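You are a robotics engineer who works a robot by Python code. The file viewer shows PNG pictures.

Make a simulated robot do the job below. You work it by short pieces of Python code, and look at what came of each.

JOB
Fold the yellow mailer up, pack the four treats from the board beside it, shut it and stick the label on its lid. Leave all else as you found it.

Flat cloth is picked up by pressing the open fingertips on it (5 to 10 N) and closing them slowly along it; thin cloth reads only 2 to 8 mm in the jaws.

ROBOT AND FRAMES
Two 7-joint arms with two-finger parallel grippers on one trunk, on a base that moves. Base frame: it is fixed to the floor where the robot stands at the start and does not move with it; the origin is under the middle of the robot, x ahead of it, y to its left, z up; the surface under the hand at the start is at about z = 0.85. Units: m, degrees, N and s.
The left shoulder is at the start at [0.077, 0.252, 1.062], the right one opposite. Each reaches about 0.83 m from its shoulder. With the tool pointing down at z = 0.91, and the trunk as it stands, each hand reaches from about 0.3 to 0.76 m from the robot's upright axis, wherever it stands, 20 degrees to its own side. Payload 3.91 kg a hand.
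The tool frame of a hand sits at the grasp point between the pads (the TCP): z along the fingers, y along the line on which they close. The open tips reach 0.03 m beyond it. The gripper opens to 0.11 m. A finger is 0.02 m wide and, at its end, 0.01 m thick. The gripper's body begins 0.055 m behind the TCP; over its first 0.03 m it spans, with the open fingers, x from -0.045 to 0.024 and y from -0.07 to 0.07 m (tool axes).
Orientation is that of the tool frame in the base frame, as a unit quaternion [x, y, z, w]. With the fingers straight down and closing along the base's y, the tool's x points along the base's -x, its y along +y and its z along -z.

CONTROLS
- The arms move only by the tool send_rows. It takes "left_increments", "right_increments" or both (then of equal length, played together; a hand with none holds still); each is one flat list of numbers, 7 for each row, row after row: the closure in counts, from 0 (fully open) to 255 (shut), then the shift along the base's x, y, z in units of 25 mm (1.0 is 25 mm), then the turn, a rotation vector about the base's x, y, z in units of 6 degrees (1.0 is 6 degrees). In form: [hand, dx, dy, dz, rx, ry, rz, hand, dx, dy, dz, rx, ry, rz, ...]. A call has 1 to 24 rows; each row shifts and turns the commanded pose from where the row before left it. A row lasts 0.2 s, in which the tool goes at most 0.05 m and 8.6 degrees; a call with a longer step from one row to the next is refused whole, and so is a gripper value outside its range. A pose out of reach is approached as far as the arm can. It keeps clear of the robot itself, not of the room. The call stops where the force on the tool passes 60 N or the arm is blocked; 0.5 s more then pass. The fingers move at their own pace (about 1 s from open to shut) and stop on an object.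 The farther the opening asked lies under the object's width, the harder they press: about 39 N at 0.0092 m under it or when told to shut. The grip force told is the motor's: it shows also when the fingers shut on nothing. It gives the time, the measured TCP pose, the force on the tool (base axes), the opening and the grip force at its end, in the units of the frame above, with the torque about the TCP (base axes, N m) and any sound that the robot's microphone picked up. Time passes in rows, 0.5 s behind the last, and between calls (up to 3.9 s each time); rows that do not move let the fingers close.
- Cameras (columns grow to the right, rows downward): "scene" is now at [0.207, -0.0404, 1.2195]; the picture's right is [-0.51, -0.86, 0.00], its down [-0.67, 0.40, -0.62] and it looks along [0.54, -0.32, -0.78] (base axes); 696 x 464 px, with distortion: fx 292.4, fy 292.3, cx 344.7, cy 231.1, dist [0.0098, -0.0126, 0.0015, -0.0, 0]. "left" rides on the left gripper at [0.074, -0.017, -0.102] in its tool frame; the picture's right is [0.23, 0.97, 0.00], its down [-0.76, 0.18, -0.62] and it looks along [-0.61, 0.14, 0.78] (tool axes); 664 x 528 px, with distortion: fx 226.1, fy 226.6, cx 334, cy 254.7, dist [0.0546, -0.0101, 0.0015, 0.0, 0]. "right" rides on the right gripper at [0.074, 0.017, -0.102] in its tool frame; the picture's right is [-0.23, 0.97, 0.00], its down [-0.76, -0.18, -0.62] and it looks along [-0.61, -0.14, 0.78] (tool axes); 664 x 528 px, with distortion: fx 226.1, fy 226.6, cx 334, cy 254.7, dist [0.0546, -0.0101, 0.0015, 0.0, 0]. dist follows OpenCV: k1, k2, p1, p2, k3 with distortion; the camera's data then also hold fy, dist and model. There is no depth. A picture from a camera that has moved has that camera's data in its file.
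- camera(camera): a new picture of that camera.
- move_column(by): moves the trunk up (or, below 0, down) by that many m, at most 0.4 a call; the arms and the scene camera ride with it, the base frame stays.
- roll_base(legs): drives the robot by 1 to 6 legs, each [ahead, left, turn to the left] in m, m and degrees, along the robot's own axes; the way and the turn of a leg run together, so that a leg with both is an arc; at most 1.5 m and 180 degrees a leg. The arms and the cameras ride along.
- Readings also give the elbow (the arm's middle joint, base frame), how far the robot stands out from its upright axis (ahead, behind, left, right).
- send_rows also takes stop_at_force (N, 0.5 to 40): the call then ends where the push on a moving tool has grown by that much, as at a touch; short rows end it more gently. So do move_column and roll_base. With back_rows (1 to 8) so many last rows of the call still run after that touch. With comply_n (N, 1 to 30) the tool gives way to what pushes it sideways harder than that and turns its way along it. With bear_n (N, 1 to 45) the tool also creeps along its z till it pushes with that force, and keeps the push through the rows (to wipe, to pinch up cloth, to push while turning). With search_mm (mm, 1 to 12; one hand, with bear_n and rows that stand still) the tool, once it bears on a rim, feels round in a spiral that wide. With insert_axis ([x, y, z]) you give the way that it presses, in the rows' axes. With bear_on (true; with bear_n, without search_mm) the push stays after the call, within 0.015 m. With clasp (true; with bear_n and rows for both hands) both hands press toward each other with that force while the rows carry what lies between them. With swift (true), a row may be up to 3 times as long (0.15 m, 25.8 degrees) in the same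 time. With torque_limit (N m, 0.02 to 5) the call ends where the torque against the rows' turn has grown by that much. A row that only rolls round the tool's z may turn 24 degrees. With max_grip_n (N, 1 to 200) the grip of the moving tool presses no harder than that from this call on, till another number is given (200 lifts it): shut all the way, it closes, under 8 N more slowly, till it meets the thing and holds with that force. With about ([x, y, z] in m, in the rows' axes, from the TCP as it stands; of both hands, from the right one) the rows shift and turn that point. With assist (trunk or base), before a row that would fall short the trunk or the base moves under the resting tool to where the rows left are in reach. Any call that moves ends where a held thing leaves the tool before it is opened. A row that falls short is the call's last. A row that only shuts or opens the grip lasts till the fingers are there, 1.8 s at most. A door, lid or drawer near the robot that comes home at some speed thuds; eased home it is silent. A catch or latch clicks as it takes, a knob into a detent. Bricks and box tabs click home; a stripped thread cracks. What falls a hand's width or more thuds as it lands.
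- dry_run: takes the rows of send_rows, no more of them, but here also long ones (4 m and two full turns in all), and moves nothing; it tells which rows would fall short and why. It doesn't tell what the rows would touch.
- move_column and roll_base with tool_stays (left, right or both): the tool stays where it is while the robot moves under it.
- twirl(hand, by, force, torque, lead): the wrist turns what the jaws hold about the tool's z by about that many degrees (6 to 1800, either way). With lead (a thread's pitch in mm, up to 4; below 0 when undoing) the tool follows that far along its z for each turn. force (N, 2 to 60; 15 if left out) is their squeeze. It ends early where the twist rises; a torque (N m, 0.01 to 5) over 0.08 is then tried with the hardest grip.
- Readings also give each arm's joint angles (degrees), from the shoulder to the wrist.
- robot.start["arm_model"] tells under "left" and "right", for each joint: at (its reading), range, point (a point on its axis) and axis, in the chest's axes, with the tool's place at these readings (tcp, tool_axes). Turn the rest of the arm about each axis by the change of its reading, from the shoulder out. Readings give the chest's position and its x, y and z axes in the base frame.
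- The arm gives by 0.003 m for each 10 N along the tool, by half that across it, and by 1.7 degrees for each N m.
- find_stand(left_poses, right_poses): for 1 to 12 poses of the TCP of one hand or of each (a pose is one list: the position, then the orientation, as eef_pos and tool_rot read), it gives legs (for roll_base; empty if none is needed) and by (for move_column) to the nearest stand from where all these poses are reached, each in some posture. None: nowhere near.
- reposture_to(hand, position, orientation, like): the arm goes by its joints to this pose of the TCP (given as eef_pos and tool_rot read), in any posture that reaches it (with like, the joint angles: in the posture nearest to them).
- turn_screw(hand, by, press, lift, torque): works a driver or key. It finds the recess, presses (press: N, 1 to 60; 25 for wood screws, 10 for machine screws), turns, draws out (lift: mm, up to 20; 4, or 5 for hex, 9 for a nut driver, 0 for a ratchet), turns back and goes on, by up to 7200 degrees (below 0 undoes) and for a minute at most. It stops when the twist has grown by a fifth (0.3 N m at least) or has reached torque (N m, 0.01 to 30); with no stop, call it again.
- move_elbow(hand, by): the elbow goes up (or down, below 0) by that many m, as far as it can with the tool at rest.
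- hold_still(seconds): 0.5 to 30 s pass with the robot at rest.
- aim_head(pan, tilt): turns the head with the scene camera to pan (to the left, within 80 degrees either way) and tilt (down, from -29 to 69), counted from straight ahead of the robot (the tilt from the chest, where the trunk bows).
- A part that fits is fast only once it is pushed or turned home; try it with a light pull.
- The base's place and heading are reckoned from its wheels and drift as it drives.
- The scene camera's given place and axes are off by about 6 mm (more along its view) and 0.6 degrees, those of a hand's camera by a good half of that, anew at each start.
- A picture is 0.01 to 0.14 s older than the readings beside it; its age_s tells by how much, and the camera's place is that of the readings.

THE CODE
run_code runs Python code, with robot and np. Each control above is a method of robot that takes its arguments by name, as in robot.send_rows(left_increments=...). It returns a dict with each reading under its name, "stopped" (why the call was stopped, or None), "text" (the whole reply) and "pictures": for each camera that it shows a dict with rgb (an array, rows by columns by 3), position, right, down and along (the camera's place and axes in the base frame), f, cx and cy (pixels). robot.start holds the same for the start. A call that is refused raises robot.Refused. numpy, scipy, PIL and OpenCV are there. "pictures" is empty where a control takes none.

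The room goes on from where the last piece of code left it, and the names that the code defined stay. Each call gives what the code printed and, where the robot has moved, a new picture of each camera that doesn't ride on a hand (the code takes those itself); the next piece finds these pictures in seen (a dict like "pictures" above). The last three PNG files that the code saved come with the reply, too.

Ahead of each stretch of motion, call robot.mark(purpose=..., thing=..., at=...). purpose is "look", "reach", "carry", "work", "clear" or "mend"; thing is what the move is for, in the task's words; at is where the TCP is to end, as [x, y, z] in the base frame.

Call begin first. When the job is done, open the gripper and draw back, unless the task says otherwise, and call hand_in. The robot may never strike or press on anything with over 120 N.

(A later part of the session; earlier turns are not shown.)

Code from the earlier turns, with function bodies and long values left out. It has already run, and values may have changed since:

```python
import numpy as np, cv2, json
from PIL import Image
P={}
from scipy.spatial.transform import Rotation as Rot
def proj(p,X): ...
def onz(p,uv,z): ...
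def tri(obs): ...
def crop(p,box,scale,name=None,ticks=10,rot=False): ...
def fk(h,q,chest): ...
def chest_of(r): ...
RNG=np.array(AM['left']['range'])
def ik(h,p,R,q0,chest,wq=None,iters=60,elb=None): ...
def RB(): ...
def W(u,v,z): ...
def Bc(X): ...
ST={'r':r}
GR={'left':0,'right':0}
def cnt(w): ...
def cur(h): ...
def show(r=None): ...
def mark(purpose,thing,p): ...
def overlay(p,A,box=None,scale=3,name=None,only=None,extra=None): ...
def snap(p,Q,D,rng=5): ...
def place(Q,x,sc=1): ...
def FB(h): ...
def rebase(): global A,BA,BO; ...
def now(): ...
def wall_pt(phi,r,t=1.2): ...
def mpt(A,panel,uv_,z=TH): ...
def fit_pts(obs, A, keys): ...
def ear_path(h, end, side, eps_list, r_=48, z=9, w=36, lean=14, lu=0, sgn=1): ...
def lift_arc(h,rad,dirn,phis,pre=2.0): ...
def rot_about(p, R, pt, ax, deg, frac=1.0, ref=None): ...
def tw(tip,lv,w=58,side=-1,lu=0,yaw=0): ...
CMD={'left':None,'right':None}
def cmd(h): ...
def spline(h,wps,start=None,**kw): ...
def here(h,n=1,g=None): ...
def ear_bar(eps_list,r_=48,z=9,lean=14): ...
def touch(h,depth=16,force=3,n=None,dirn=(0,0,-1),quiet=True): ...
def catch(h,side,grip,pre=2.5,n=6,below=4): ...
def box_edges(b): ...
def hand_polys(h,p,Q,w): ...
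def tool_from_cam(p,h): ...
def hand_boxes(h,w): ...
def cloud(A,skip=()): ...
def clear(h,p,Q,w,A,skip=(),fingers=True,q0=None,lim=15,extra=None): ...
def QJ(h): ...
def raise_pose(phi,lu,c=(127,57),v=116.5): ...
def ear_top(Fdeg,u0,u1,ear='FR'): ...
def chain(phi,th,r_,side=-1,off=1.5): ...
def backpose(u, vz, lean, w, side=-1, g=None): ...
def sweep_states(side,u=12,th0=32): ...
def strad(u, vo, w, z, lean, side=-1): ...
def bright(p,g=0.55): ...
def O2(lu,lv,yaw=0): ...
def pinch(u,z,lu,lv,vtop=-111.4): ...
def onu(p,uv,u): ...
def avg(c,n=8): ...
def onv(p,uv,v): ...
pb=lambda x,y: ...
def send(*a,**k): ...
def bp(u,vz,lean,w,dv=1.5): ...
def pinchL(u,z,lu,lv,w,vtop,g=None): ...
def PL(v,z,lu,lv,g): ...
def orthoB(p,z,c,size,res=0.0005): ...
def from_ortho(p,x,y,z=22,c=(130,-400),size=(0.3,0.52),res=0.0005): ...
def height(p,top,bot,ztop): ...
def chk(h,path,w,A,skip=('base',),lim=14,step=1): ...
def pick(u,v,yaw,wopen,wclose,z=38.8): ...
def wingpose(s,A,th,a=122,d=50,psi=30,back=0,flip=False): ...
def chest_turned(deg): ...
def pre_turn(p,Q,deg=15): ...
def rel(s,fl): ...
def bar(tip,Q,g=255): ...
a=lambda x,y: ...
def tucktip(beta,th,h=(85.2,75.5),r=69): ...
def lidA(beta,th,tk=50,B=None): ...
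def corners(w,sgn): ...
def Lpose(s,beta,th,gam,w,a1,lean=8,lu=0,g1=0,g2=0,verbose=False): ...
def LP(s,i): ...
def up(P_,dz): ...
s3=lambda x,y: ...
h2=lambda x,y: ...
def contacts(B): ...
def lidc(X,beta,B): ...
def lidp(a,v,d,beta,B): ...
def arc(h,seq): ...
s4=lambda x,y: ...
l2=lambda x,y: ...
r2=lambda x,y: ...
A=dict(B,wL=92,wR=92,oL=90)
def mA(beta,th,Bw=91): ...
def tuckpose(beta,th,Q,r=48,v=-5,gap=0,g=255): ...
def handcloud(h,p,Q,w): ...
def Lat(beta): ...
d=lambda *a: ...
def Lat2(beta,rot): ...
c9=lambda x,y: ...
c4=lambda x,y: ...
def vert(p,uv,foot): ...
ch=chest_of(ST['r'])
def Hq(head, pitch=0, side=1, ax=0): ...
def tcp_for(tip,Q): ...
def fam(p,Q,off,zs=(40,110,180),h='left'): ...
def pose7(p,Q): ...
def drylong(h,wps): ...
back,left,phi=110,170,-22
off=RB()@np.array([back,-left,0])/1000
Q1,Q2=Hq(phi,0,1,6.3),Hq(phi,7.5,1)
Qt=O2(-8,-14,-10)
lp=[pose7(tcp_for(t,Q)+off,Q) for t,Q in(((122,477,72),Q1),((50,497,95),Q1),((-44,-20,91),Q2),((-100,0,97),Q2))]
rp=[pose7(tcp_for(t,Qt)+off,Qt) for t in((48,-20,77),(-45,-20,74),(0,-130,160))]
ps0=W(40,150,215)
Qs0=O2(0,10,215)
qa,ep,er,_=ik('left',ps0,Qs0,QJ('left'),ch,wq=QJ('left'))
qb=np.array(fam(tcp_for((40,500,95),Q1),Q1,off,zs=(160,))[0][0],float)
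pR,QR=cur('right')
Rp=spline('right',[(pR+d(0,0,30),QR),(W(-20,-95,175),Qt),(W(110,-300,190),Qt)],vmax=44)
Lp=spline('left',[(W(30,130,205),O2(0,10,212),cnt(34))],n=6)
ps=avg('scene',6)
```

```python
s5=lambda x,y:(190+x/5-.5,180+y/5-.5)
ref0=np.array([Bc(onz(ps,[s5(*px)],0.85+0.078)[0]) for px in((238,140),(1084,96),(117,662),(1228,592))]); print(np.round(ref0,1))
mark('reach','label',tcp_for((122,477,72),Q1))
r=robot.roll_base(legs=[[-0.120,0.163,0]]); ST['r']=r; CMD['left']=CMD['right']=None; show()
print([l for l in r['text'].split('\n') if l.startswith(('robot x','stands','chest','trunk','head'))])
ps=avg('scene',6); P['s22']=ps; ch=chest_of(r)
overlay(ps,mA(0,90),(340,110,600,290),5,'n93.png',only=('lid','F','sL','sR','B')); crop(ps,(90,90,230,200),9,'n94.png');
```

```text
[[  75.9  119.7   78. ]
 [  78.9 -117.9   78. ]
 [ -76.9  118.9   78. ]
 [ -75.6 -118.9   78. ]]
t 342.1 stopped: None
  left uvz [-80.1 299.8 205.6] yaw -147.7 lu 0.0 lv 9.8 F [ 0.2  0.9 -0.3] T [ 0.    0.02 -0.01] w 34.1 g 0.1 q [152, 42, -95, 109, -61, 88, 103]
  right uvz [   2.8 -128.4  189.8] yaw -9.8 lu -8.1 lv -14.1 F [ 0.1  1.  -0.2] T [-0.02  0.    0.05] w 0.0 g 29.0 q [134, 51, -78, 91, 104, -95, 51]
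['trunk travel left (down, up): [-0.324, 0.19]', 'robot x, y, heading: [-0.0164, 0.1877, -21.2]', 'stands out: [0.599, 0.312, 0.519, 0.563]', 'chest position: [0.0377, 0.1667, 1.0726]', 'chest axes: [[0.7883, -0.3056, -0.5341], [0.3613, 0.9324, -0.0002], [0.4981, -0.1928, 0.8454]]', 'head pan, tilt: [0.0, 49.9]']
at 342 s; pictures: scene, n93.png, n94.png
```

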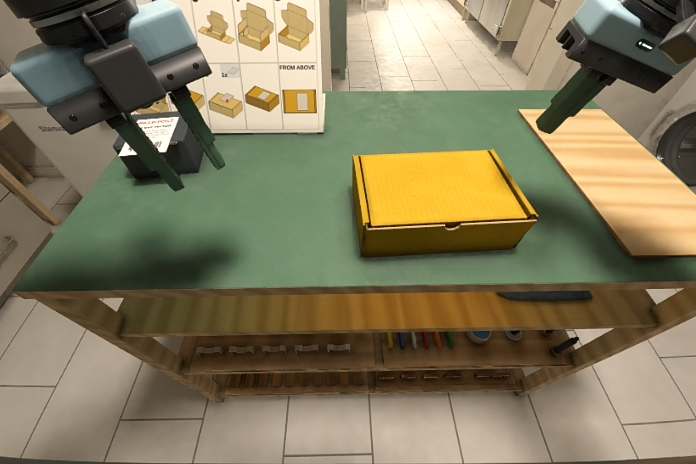

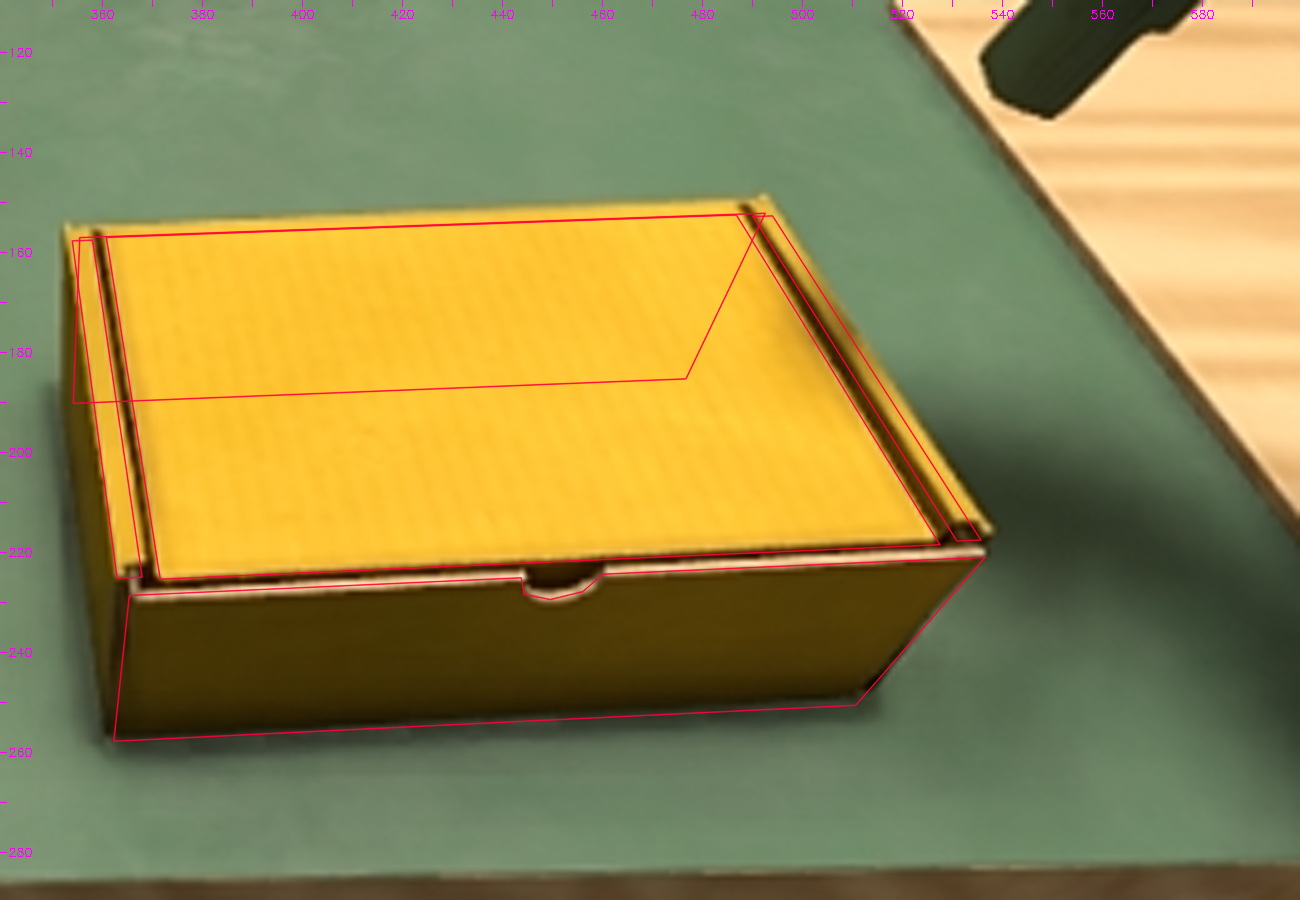

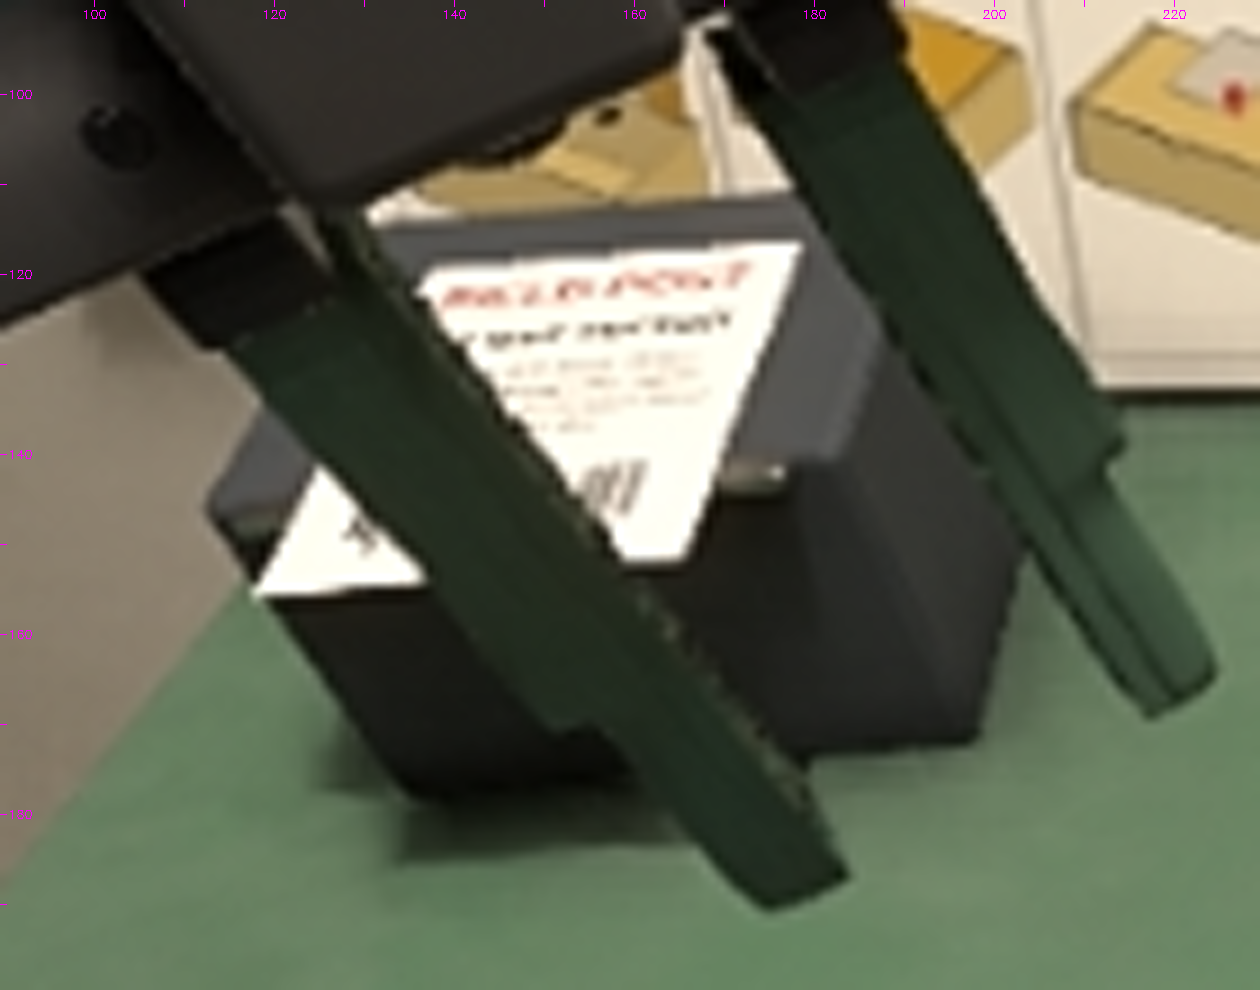

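```python
c9=lambda x,y:(90+x/9-.5,90+y/9-.5); s5=lambda x,y:(340+x/5-.5,110+y/5-.5)
ref1=np.array([Bc(onz(ps,[s5(*px)],0.85+0.078)[0]) for px in((63,225),(768,195),(120,578),(994,530))]); print(np.round(ref1-ref0,1))
LAB={n:Bc(onz(ps,[c9(*px)],0.85+0.0725)[0]) for n,px in dict(BR=(803,241),BL=(424,269),FR=(686,560),FL=(251,596),plate=(785,488)).items()}; print({k:np.round(v[:2],1).tolist() for k,v in LAB.items()})
b=Bc(onz(ps,[c9(978,742)],0.85)[0]); print(b,vert(ps,c9(838,460),b))
z0=np.zeros(3); pre=tcp_for((52,497,90),Q1)
qb=np.array(fam(pre,Q1,z0,zs=(175,))[0][0],float); qa=QJ('left'); print(qb)
low=[]
for t in np.linspace(0,1,11):
    pc,Rc_,P_,_=fk('left',qa+(qb-qa)*t,ch); X=handcloud('left',pc,Rc_,36); low.append((int(X[:,2].min()),int(X[:,0].max()),int(X[:,1].min())))
print(low)
assert min(l[0] for l in low)>30
mark('reach','label',tcp_for((122,477,72),Q1))
r=robot.reposture_to(hand='left',position=[float(x) for x in pre],orientation=pose7(pre,Q1)[3:],like=[float(x) for x in qb]); ST['r']=r; CMD['left']=None; show()
print([l for l in r['text'].split('\n') if 'elbow' in l]); print('tip',Bc(cur('left')[0]+cur('left')[1][:,2]*.03))
pl=avg('left',4); ps=avg('scene',4); P['l23']=pl; P['s23']=ps
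crop(pl,(170,100,500,340),4,'n95.png'); crop(ps,(60,90,240,230),7,'n96.png');
```

```text
[[ 2.7  1.   0. ]
 [ 2.6 -0.6  0. ]
 [ 1.2 -1.3  0. ]
 [ 3.2 -1.9  0. ]]
{'BR': [228.9, 447.6], 'BL': [222.4, 525.3], 'FR': [112.6, 435.0], 'FL': [106.4, 512.3], 'plate': [135.2, 423.5]}
[147.30758482 417.05797785   0.        ] [147.0593161  417.5099334   70.71418631]
[ 63.  85. -53. 127. -40. -33.  27.]
[(171, 3, 252), (143, 16, 235), (129, 24, 216), (123, 29, 211), (122, 36, 220), (114, 41, 243), (96, 42, 278), (79, 45, 318), (63, 57, 368), (47, 60, 426), (34, 53, 480)]
t 346.1 stopped: None
  left uvz [ 23.2 506.3  89. ] yaw -43.9 lu -89.8 lv 89.3 F [-0.1 -0.1  0. ] T [0.02 0.02 0.01] w 34.1 g 0.1 q [64, 85, -53, 127, -40, -33, 27]
  right uvz [   2.9 -128.6  189.6] yaw -9.8 lu -8.1 lv -14.1 F [-0.3  0.  -0.3] T [ 0.02  0.02 -0.03] w 0.0 g 28.7 q [134, 51, -78, 91, 104, -95, 51]
['left_elbow: [0.3058, 0.6874, 1.0279]', 'right_elbow: [0.0874, -0.382, 1.1138]']
tip [ 52.04167591 498.219744    88.89965512]
at 346 s; pictures: scene, n95.png, n96.png
```

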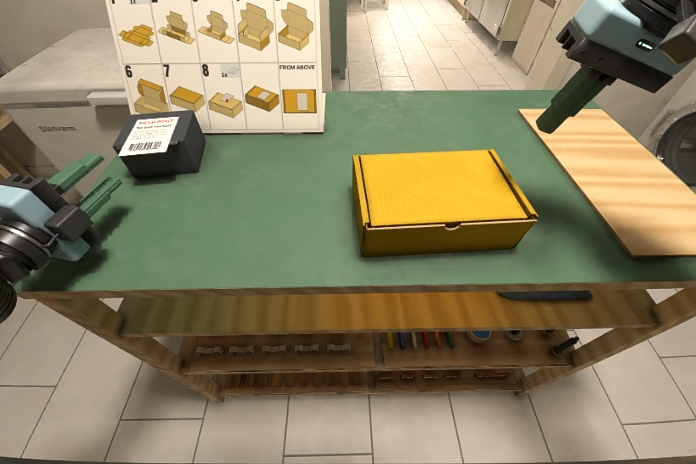

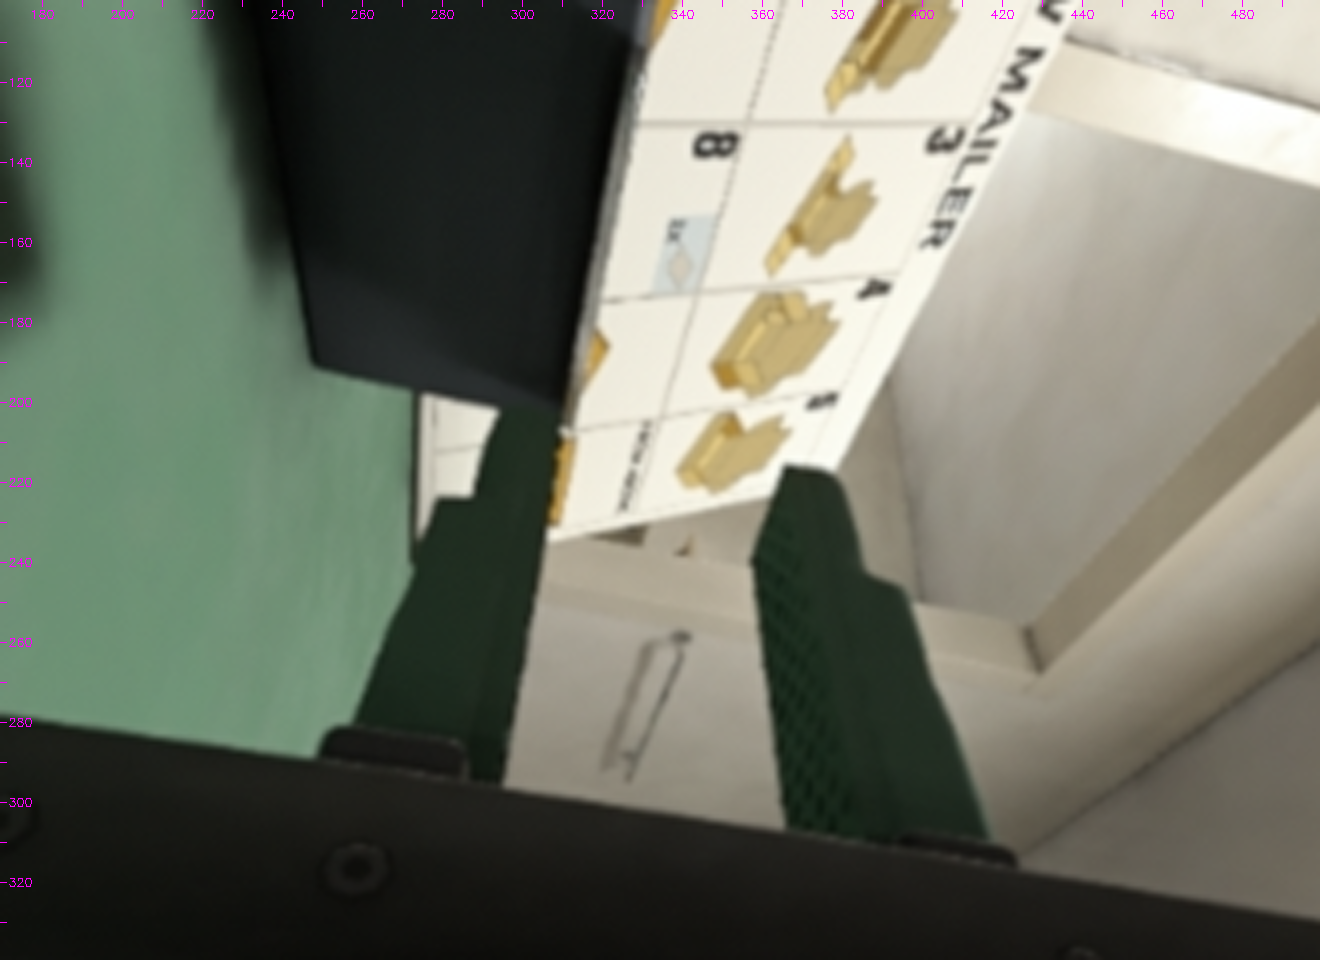

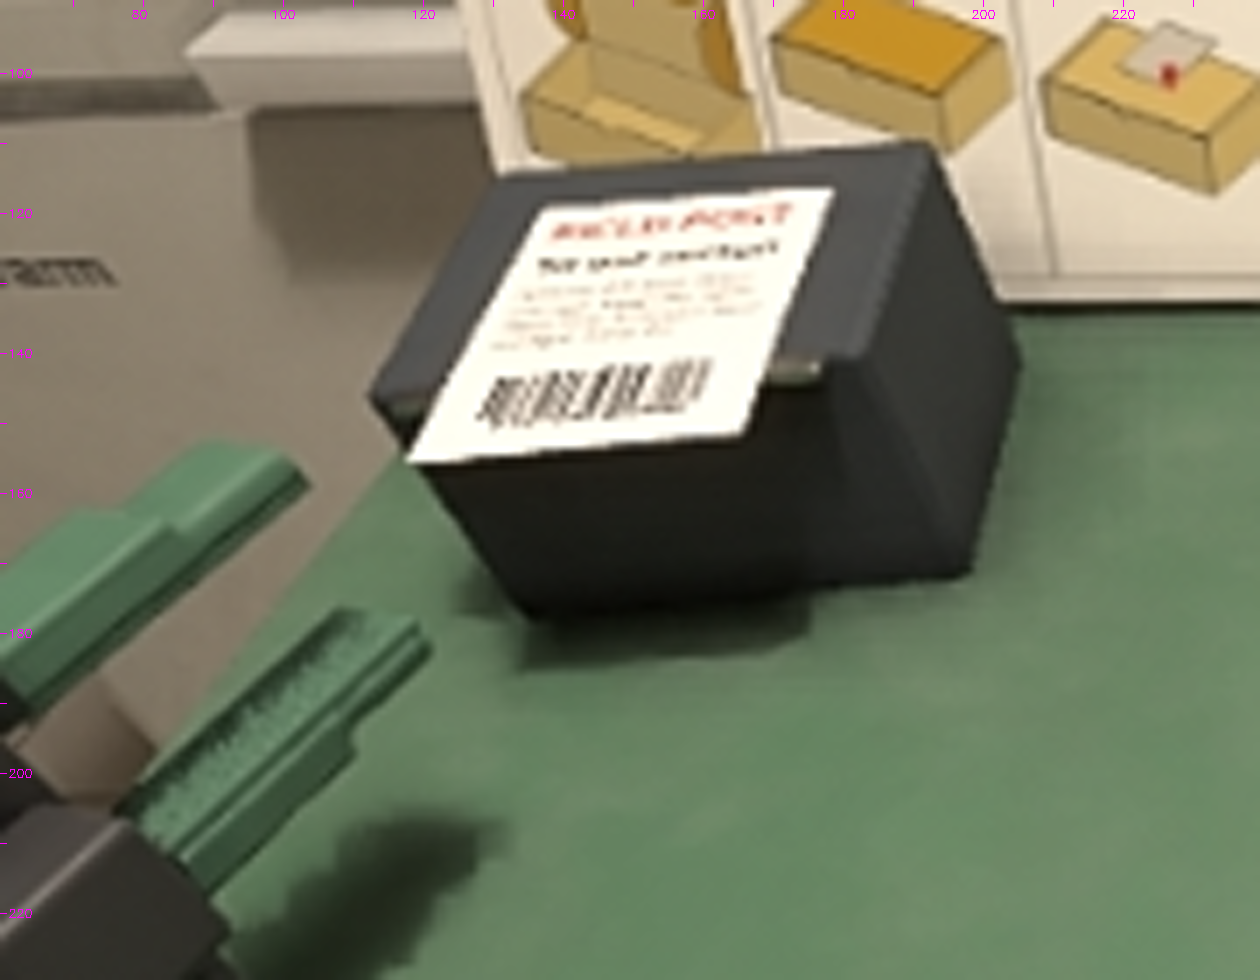

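```python
def drawp(p,polys,box,scale,name=None,g=1.0):
    return overlay(bright(p,g),A,box,scale,name,only=(),extra=polys)
LP4=np.array([LAB[k] for k in('FR','BR','BL','FL')])
a=crop(bright(pl,.6),(285,40,385,220),7); b=drawp(pl,[LP4],(285,40,385,220),7,g=.6)
Image.fromarray(np.hstack([a,b])).save('n97.png')
print(np.round(proj(pl,[W(*x) for x in LP4]),1), Bc(pl['position']))
Q2=Hq(phi,7.5,1)
print(drylong('left',[(tcp_for((122,477,72),Q1),Q1),(tcp_for((70,470,100),Q1),Q1),(tcp_for((0,250,135),Q2),Q2),(tcp_for((-44,-20,120),Q2),Q2),(tcp_for((-44,-20,91),Q2),Q2),(tcp_for((-90,0,97),Q2),Q2)]))
```

```text
[[308.1 214.3]
 [321.8 141.7]
 [335.5  65.3]
 [320.7 144.4]] [-52.68561878 601.39123296  73.49544282]
every row is in reach
at 346 s; pictures: scene, n97.png
```

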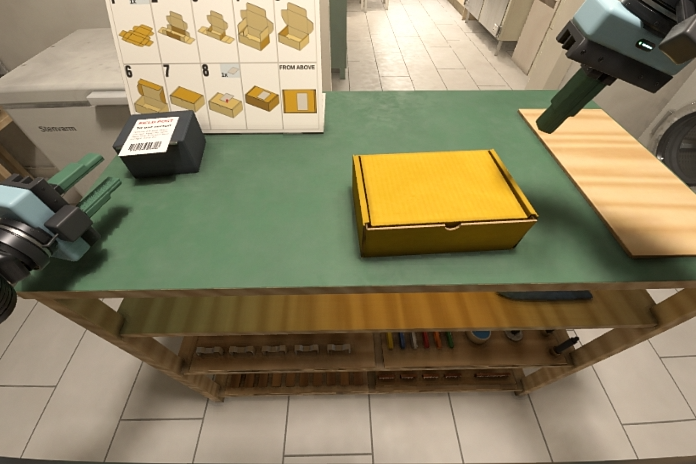

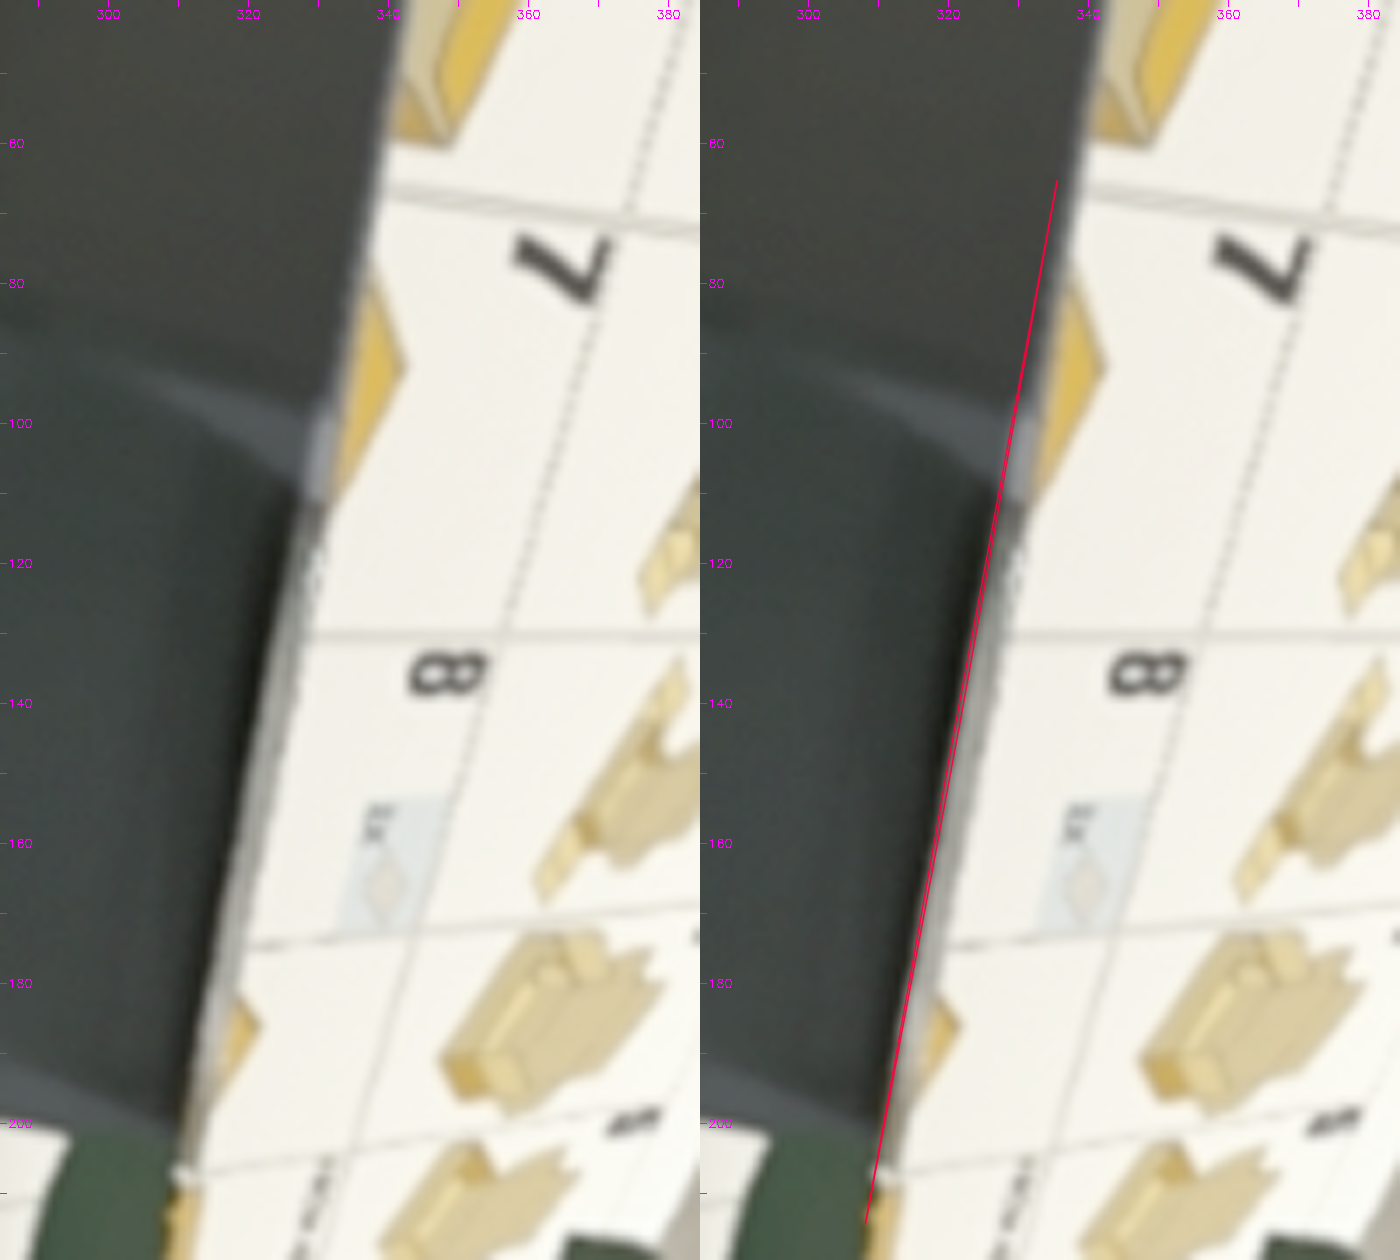

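```python
c7=lambda x,y:(60+x/7-.5,90+y/7-.5); ZL=75.6
LAB={n:Bc(onz(ps,[c7(*px)],0.85+ZL/1000)[0]) for n,px in dict(BR=(835,188),BL=(540,209),FR=(743,433),FL=(405,462),plate=(820,379)).items()}; print({k:np.round(v[:2],1).tolist() for k,v in LAB.items()})
ax=(LAB['BR']+LAB['BL']-LAB['FR']-LAB['FL'])/2; Ll=np.linalg.norm(ax); ax/=Ll; axd=np.degrees(np.arctan2(ax[1],ax[0])); print(Ll,axd,np.linalg.norm(LAB['FR']-LAB['FL']),np.linalg.norm(LAB['BR']-LAB['BL']))
fm=(LAB['FR']+LAB['FL'])/2; tip=fm+ax*13.5; print(tip,'free jut',(LAB['plate']-LAB['FR'])@ax)
Q1=Hq(phi,0,1,axd); zt=RB().T@Q1[:,2]
Lp=spline('left',[(tcp_for(tip-zt*28,Q1),Q1,cnt(20)),(tcp_for(tip,Q1),Q1,cnt(20))],n=6)
mark('reach','label',Lp[-1][0]); send(L=Lp); print('tip',Bc(cur('left')[0]+cur('left')[1][:,2]*.03), Bc(ST['r']['left_elbow']))
pl=avg('left',4); ps=avg('scene',4)
crop(bright(pl,.7),(250,90,420,300),6,'n98.png'); crop(ps,(90,100,220,200),9,'n99.png');
```

```text
{'BR': [222.5, 444.1], 'BL': [216.6, 521.1], 'FR': [108.9, 432.4], 'FL': [102.4, 508.7], 'plate': [130.5, 420.7]}
114.5713235056774 6.03265405169219 76.65800011816624 77.28666341262917
[119.04971393 471.9707325   75.6       ] free jut 20.258054490168917
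t 347.8 stopped: None
  left uvz [ 91.  479.2  78.4] yaw 117.4 lu -90.4 lv 91.3 F [ 0.2  0.3 -0.5] T [ 0.01 -0.02  0.  ] w 20.1 g 0.1 q [71, 70, -54, 115, -31, -28, 13]
  right uvz [   2.8 -128.4  189.6] yaw -9.8 lu -8.1 lv -14.1 F [ 0.4  0.2 -0.4] T [-0.02  0.03 -0.02] w 0.0 g 28.3 q [134, 51, -78, 91, 104, -95, 51]
  > left joints allow a turn about the tool's z of: [210.0, -310.0]
tip [119.84763646 470.88879697  78.59455175] [-334.81377336  723.6199468   117.2       ]
at 348 s; pictures: scene, n98.png, n99.png
```

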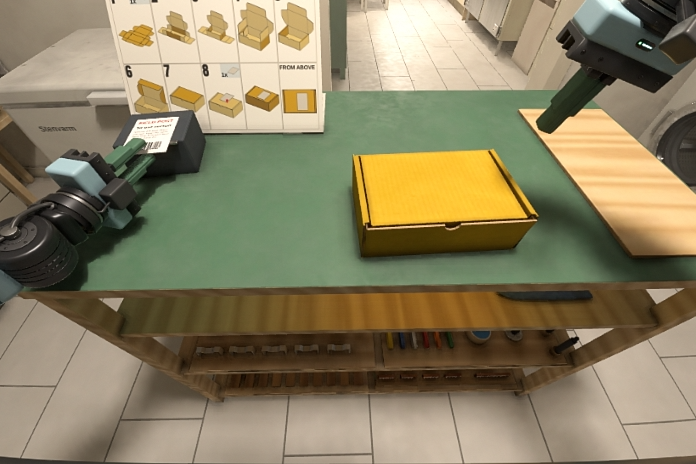

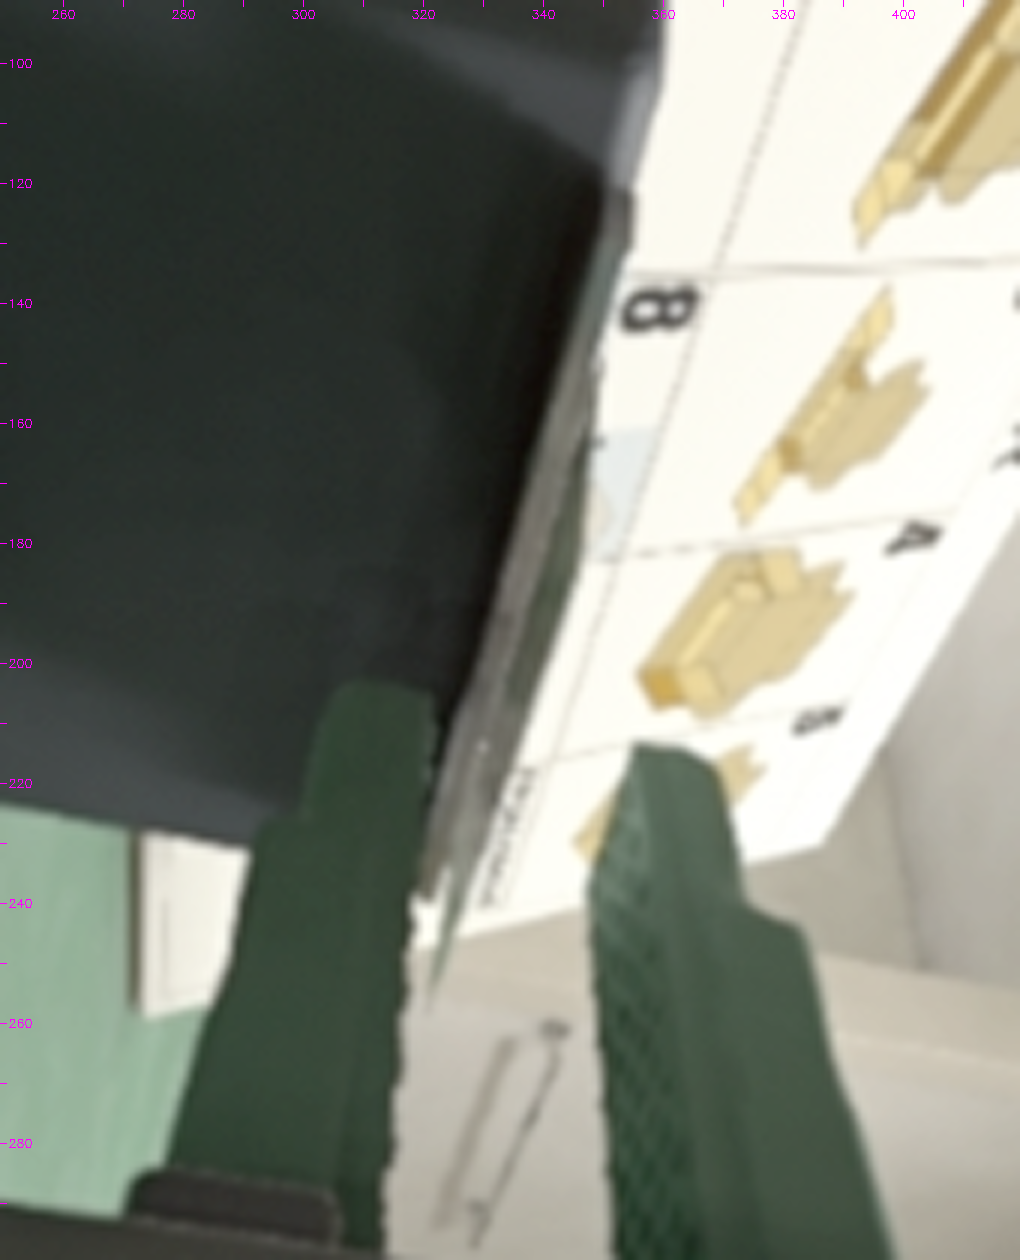

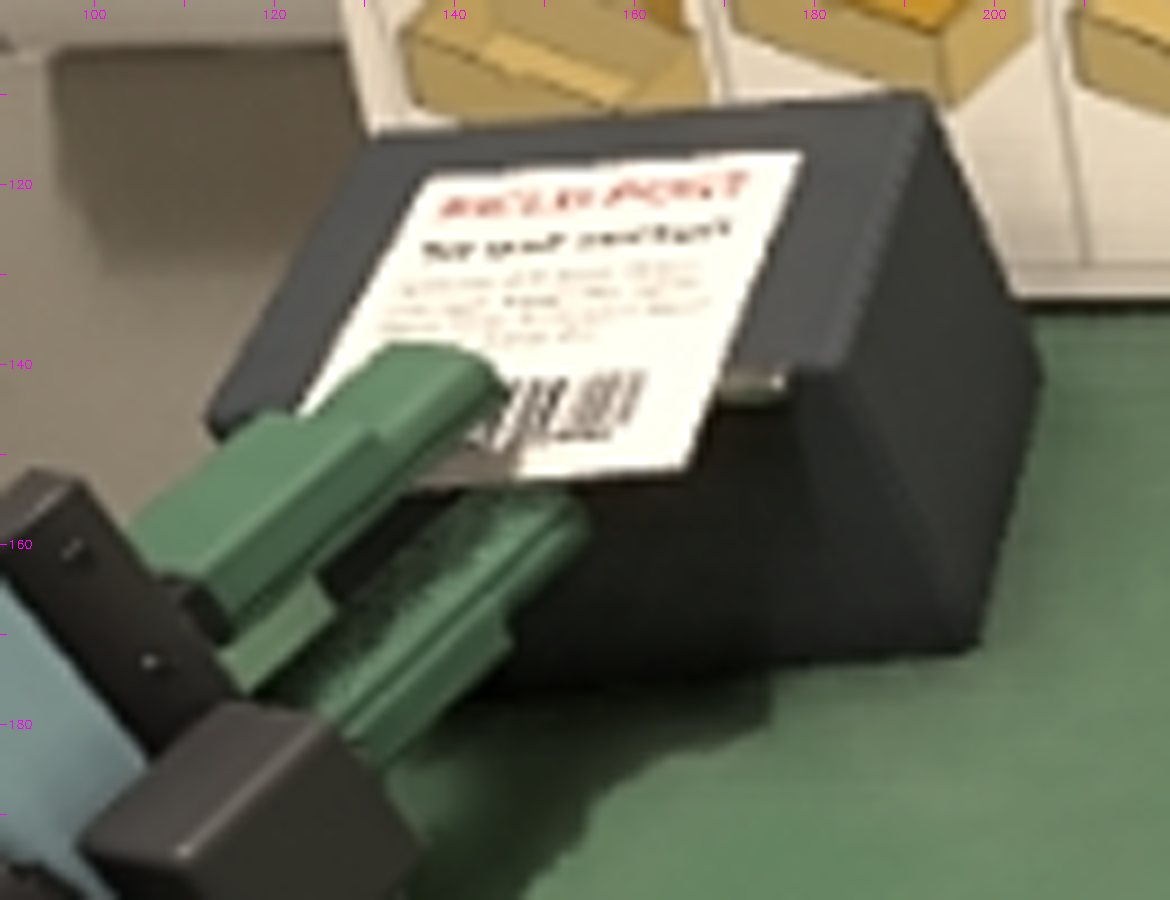

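```python
c6=lambda x,y:(250+x/6-.5,90+y/6-.5)
print('model',np.round(proj(pl,[W(*LAB['FL']),W(*LAB['FR'])]),1),'seen',c6(585,565),c6(428,1010))
for k,px,px2 in(('FL',c6(585,565),c7(405,462)),('FR',c6(428,1010),c7(743,433))):
    X,res=tri([(pl,px),(P['s23'],px2)]); print(k,np.round(Bc(X),1),np.round(res*1000,1))
def pinvpath(h,q,path,sub=4,start=None):
    out=[]; last=start
    for x in path:
        for y in (spline(h,[x[:2]],n=sub,start=last,smooth=False) if last else [x]):
            for it in range(3):
                pc,Rc_,P_,A_=fk(h,q,ch); e=np.r_[y[0]-pc,0.2*Rot.from_matrix(y[1]@Rc_.T).as_rotvec()]
                J=np.vstack([np.cross(A_,pc-P_).T,0.2*A_.T]); q=np.clip(q+np.degrees(J.T@np.linalg.solve(J@J.T+1e-5*np.eye(6),e)),RNG[:,0],RNG[:,1])
        last=x[:2]; out.append((q.copy(),Bc(fk(h,q,ch)[2][3])))
    return out
o=pinvpath('left',np.array([64,85,-53,127,-40,-33,27.]),Lp); print(np.round(o[-1][0]),np.round(o[-1][1]))
Q2=Hq(phi,7.5,1)
car=spline('left',[(tcp_for((95,470,100),Q1),Q1),(tcp_for((40,250,140),Hq(phi,3,1,2)),Hq(phi,3,1,2)),(tcp_for((-44,-20,120),Q2),Q2),(tcp_for((-44,-20,91),Q2),Q2)],vmax=44)
for q,e in pinvpath('left',QJ('left'),car)[::2]: print(np.round(q),np.round(e))
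```

```text
model [[344.6 188.8]
 [319.8 262.2]] seen (347.0, 183.66666666666669) (320.8333333333333, 257.83333333333337)
FL [103.8 510.2  75.5] [0.9 0.9]
FR [111.3 434.   75. ] [1. 1.]
[ 72.  71. -56. 115. -31. -28.  13.] [-332.  722.  120.]
[ 72.  73. -55. 119. -28. -30.  11.] [-341.  729.  132.]
[ 78.  69. -59. 128. -17. -41.  -1.] [-318.  717.  123.]
[ 83.  58. -62. 133. -11. -54. -11.] [-271.  682.   99.]
[ 88.  45. -65. 134.  -9. -67. -17.] [-220.  627.   78.]
[ 89.  31. -70. 132. -12. -78. -20.] [-183.  553.   56.]
[ 90.  17. -74. 127. -16. -85. -21.] [-164.  474.   43.]
[ 90.   3. -77. 118. -19. -90. -21.] [-163.  396.   40.]
[ 89.  -5. -80. 109. -21. -90. -18.] [-174.  346.   36.]
at 348 s; pictures: none, as the robot has not moved
```

```python
p,Q=cur('left'); CMD['left']=None
p1=p+d(*(ax*2.5+[0,0,-2.8]))
mark('reach','label',p1)
send(L=[(p1,Q1,cnt(20)),(p1,Q1,255),(p1,Q1,255)],quiet=True); print('tip',np.round(Bc(cur('left')[0]+cur('left')[1][:,2]*.03),1),FB('left').round(1),ST['r']['left_grip_width'],ST['r']['left_grasp_force'])
pa=avg('scene',2)
Lp=[(p1+d(*(-ax*a+[0,0,z])),Q1,255) for a,z in((1,2),(3,5),(6,9),(10,14))]
mark('carry','label',tcp_for((-44,-20,91),Q2))
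send(L=Lp,stop_at_force=5)
pl=avg('left',3); ps=avg('scene',4)
crop(bright(pl,.7),(230,40,440,300),4,'n100.png'); Image.fromarray(np.hstack([crop(pa,(90,100,220,200),7),crop(ps,(90,100,220,200),7)])).save('n101.png')
```

```text
tip [121.  470.8  75.9] [-1.  -0.1  2.1] 0.0002 39.3
t 350.1 stopped: None
  left uvz [ 82.9 477.4  87.1] yaw -148.0 lu -89.7 lv 89.1 F [ 0.7  0.4 -0.2] T [-0.02  0.03  0.01] w 0.2 g 39.0 q [73, 72, -55, 117, -27, -30, 10]
  right uvz [   2.9 -128.5  189.6] yaw -9.8 lu -8.1 lv -14.1 F [-0.9  0.   0.5] T [ 0.03 -0.01  0.02] w 0.0 g 27.9 q [134, 51, -78, 91, 104, -95, 51]
  > left joints allow a turn about the tool's z of: [200.0, -310.0]
at 350 s; pictures: scene, n100.png, n101.png
```

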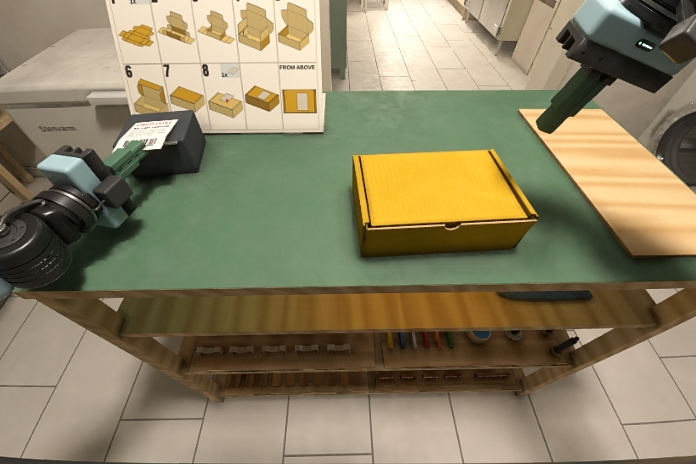

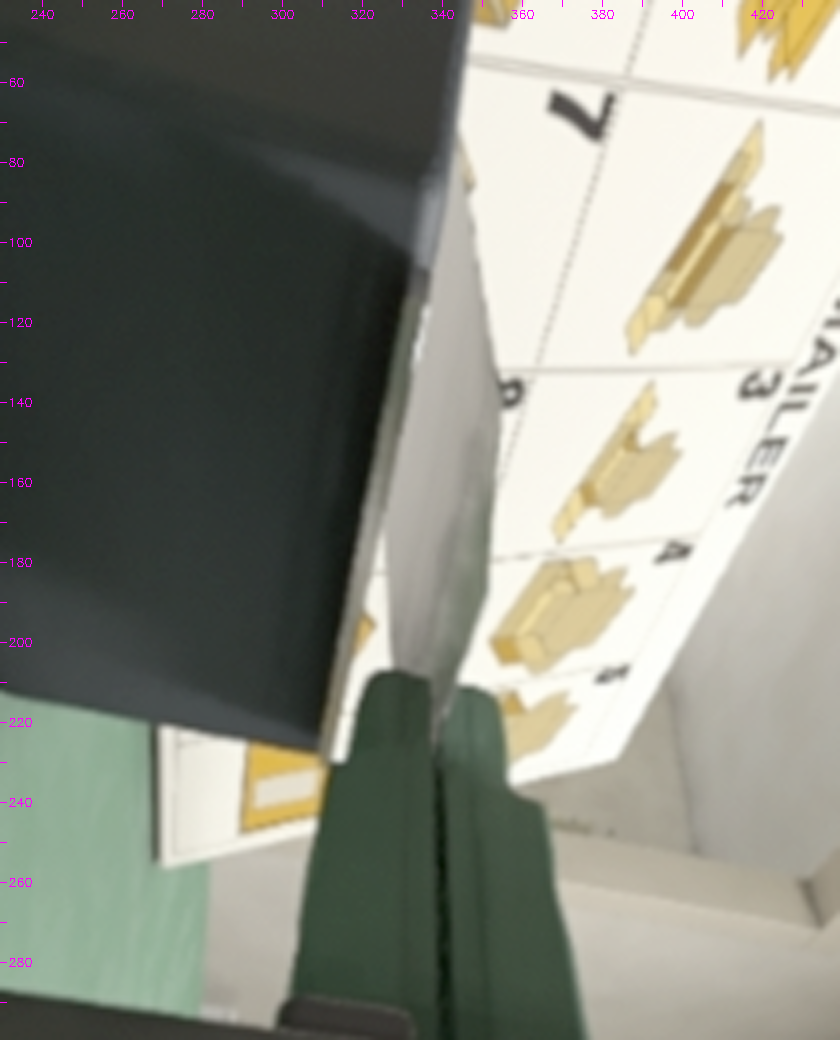

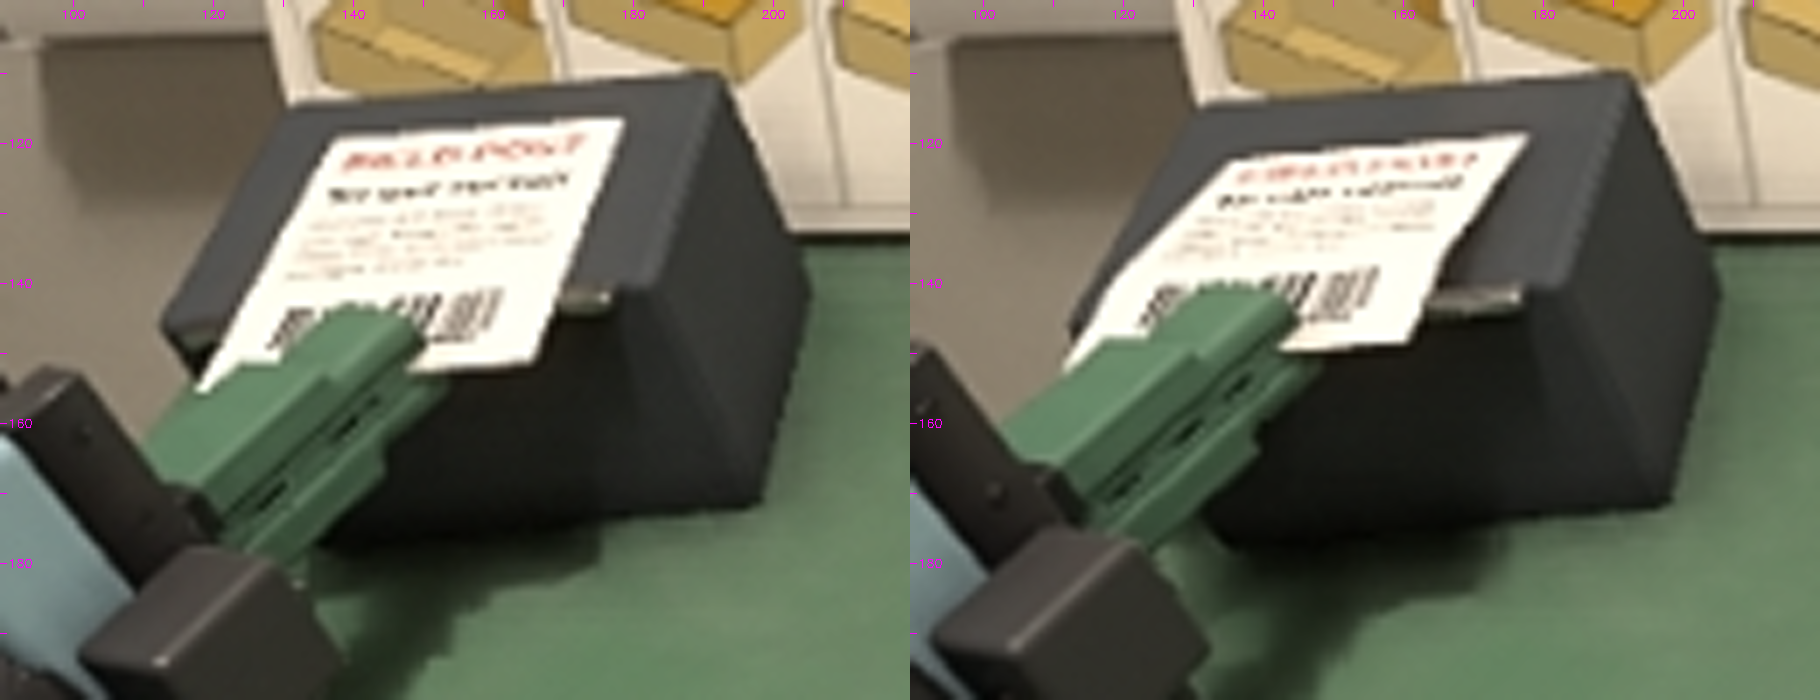

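```python
Qa=Hq(phi,0,1,5)
Lp=spline('left',[(tcp_for((100,462,118),Q1),Q1,255),(tcp_for((85,415,145),Qa),Qa,255)],n=5)
send(L=Lp); print('elbow',Bc(ST['r']['left_elbow']))
Q2=Hq(phi,5,1)
car=spline('left',[(tcp_for((20,200,150),Hq(phi,2,1,2)),Hq(phi,2,1,2)),(tcp_for((-44,-20,135),Q2),Q2),(tcp_for((-44,-20,91),Q2),Q2),(tcp_for((-100,0,97),Q2),Q2)],vmax=44)
for (q0,_,_) in fam(*cmd('left'),z0,zs=(170,220,260)):
    o=pinvpath('left',np.array(q0,float),car); print(q0,[np.round(e).astype(int).tolist() for q,e in o[::3]],np.round(o[-1][0]),np.round(o[-1][1]))
pl=avg('left',3); ps=avg('scene',4); P['l24']=pl; P['s24']=ps
crop(bright(pl,.7),(200,40,440,300),4,'n102.png'); crop(ps,(60,70,240,200),7,'n103.png');
```

```text
t 351.6 stopped: None
  left uvz [ 55.5 423.2 141.4] yaw -148.4 lu -89.7 lv 89.1 F [ 0.3  0.1 -1.3] T [0.02 0.01 0.02] w 0.2 g 39.2 q [82, 70, -57, 128, -10, -40, -5]
  right uvz [   2.9 -128.5  189.5] yaw -9.8 lu -8.1 lv -14.1 F [-0.6 -0.7  0. ] T [ 0.03  0.03 -0.02] w 0.0 g 27.9 q [134, 51, -78, 91, 104, -95, 51]
  > left joints allow a turn about the tool's z of: [190.0, -300.0]
elbow [-316.63330487  723.27272135  139.2       ]
[100, 73, -78, 128, -15, -41, 5] [[-299, 718, 165], [-223, 659, 140], [-157, 557, 118], [-132, 439, 104], [-145, 351, 92], [-153, 349, 73]] [  98.   -5.  -94.  118.  -20. -103.   -7.] [-153.  349.   73.]
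[131, 72, -113, 128, -21, -45, 19] [[-288, 715, 222], [-206, 652, 230], [-139, 548, 230], [-114, 430, 217], [-125, 339, 194], [-129, 329, 179]] [ 118.   -8. -105.  118.   -2. -107.   15.] [-129.  329.  179.]
[149, 68, -135, 128, -25, -48, 30] [[-277, 705, 265], [-199, 631, 289], [-141, 524, 295], [-121, 411, 280], [-132, 322, 252], [-135, 309, 239]] [ 129.  -12. -112.  118.    8. -107.   28.] [-135.  309.  239.]
at 352 s; pictures: scene, n102.png, n103.png
```

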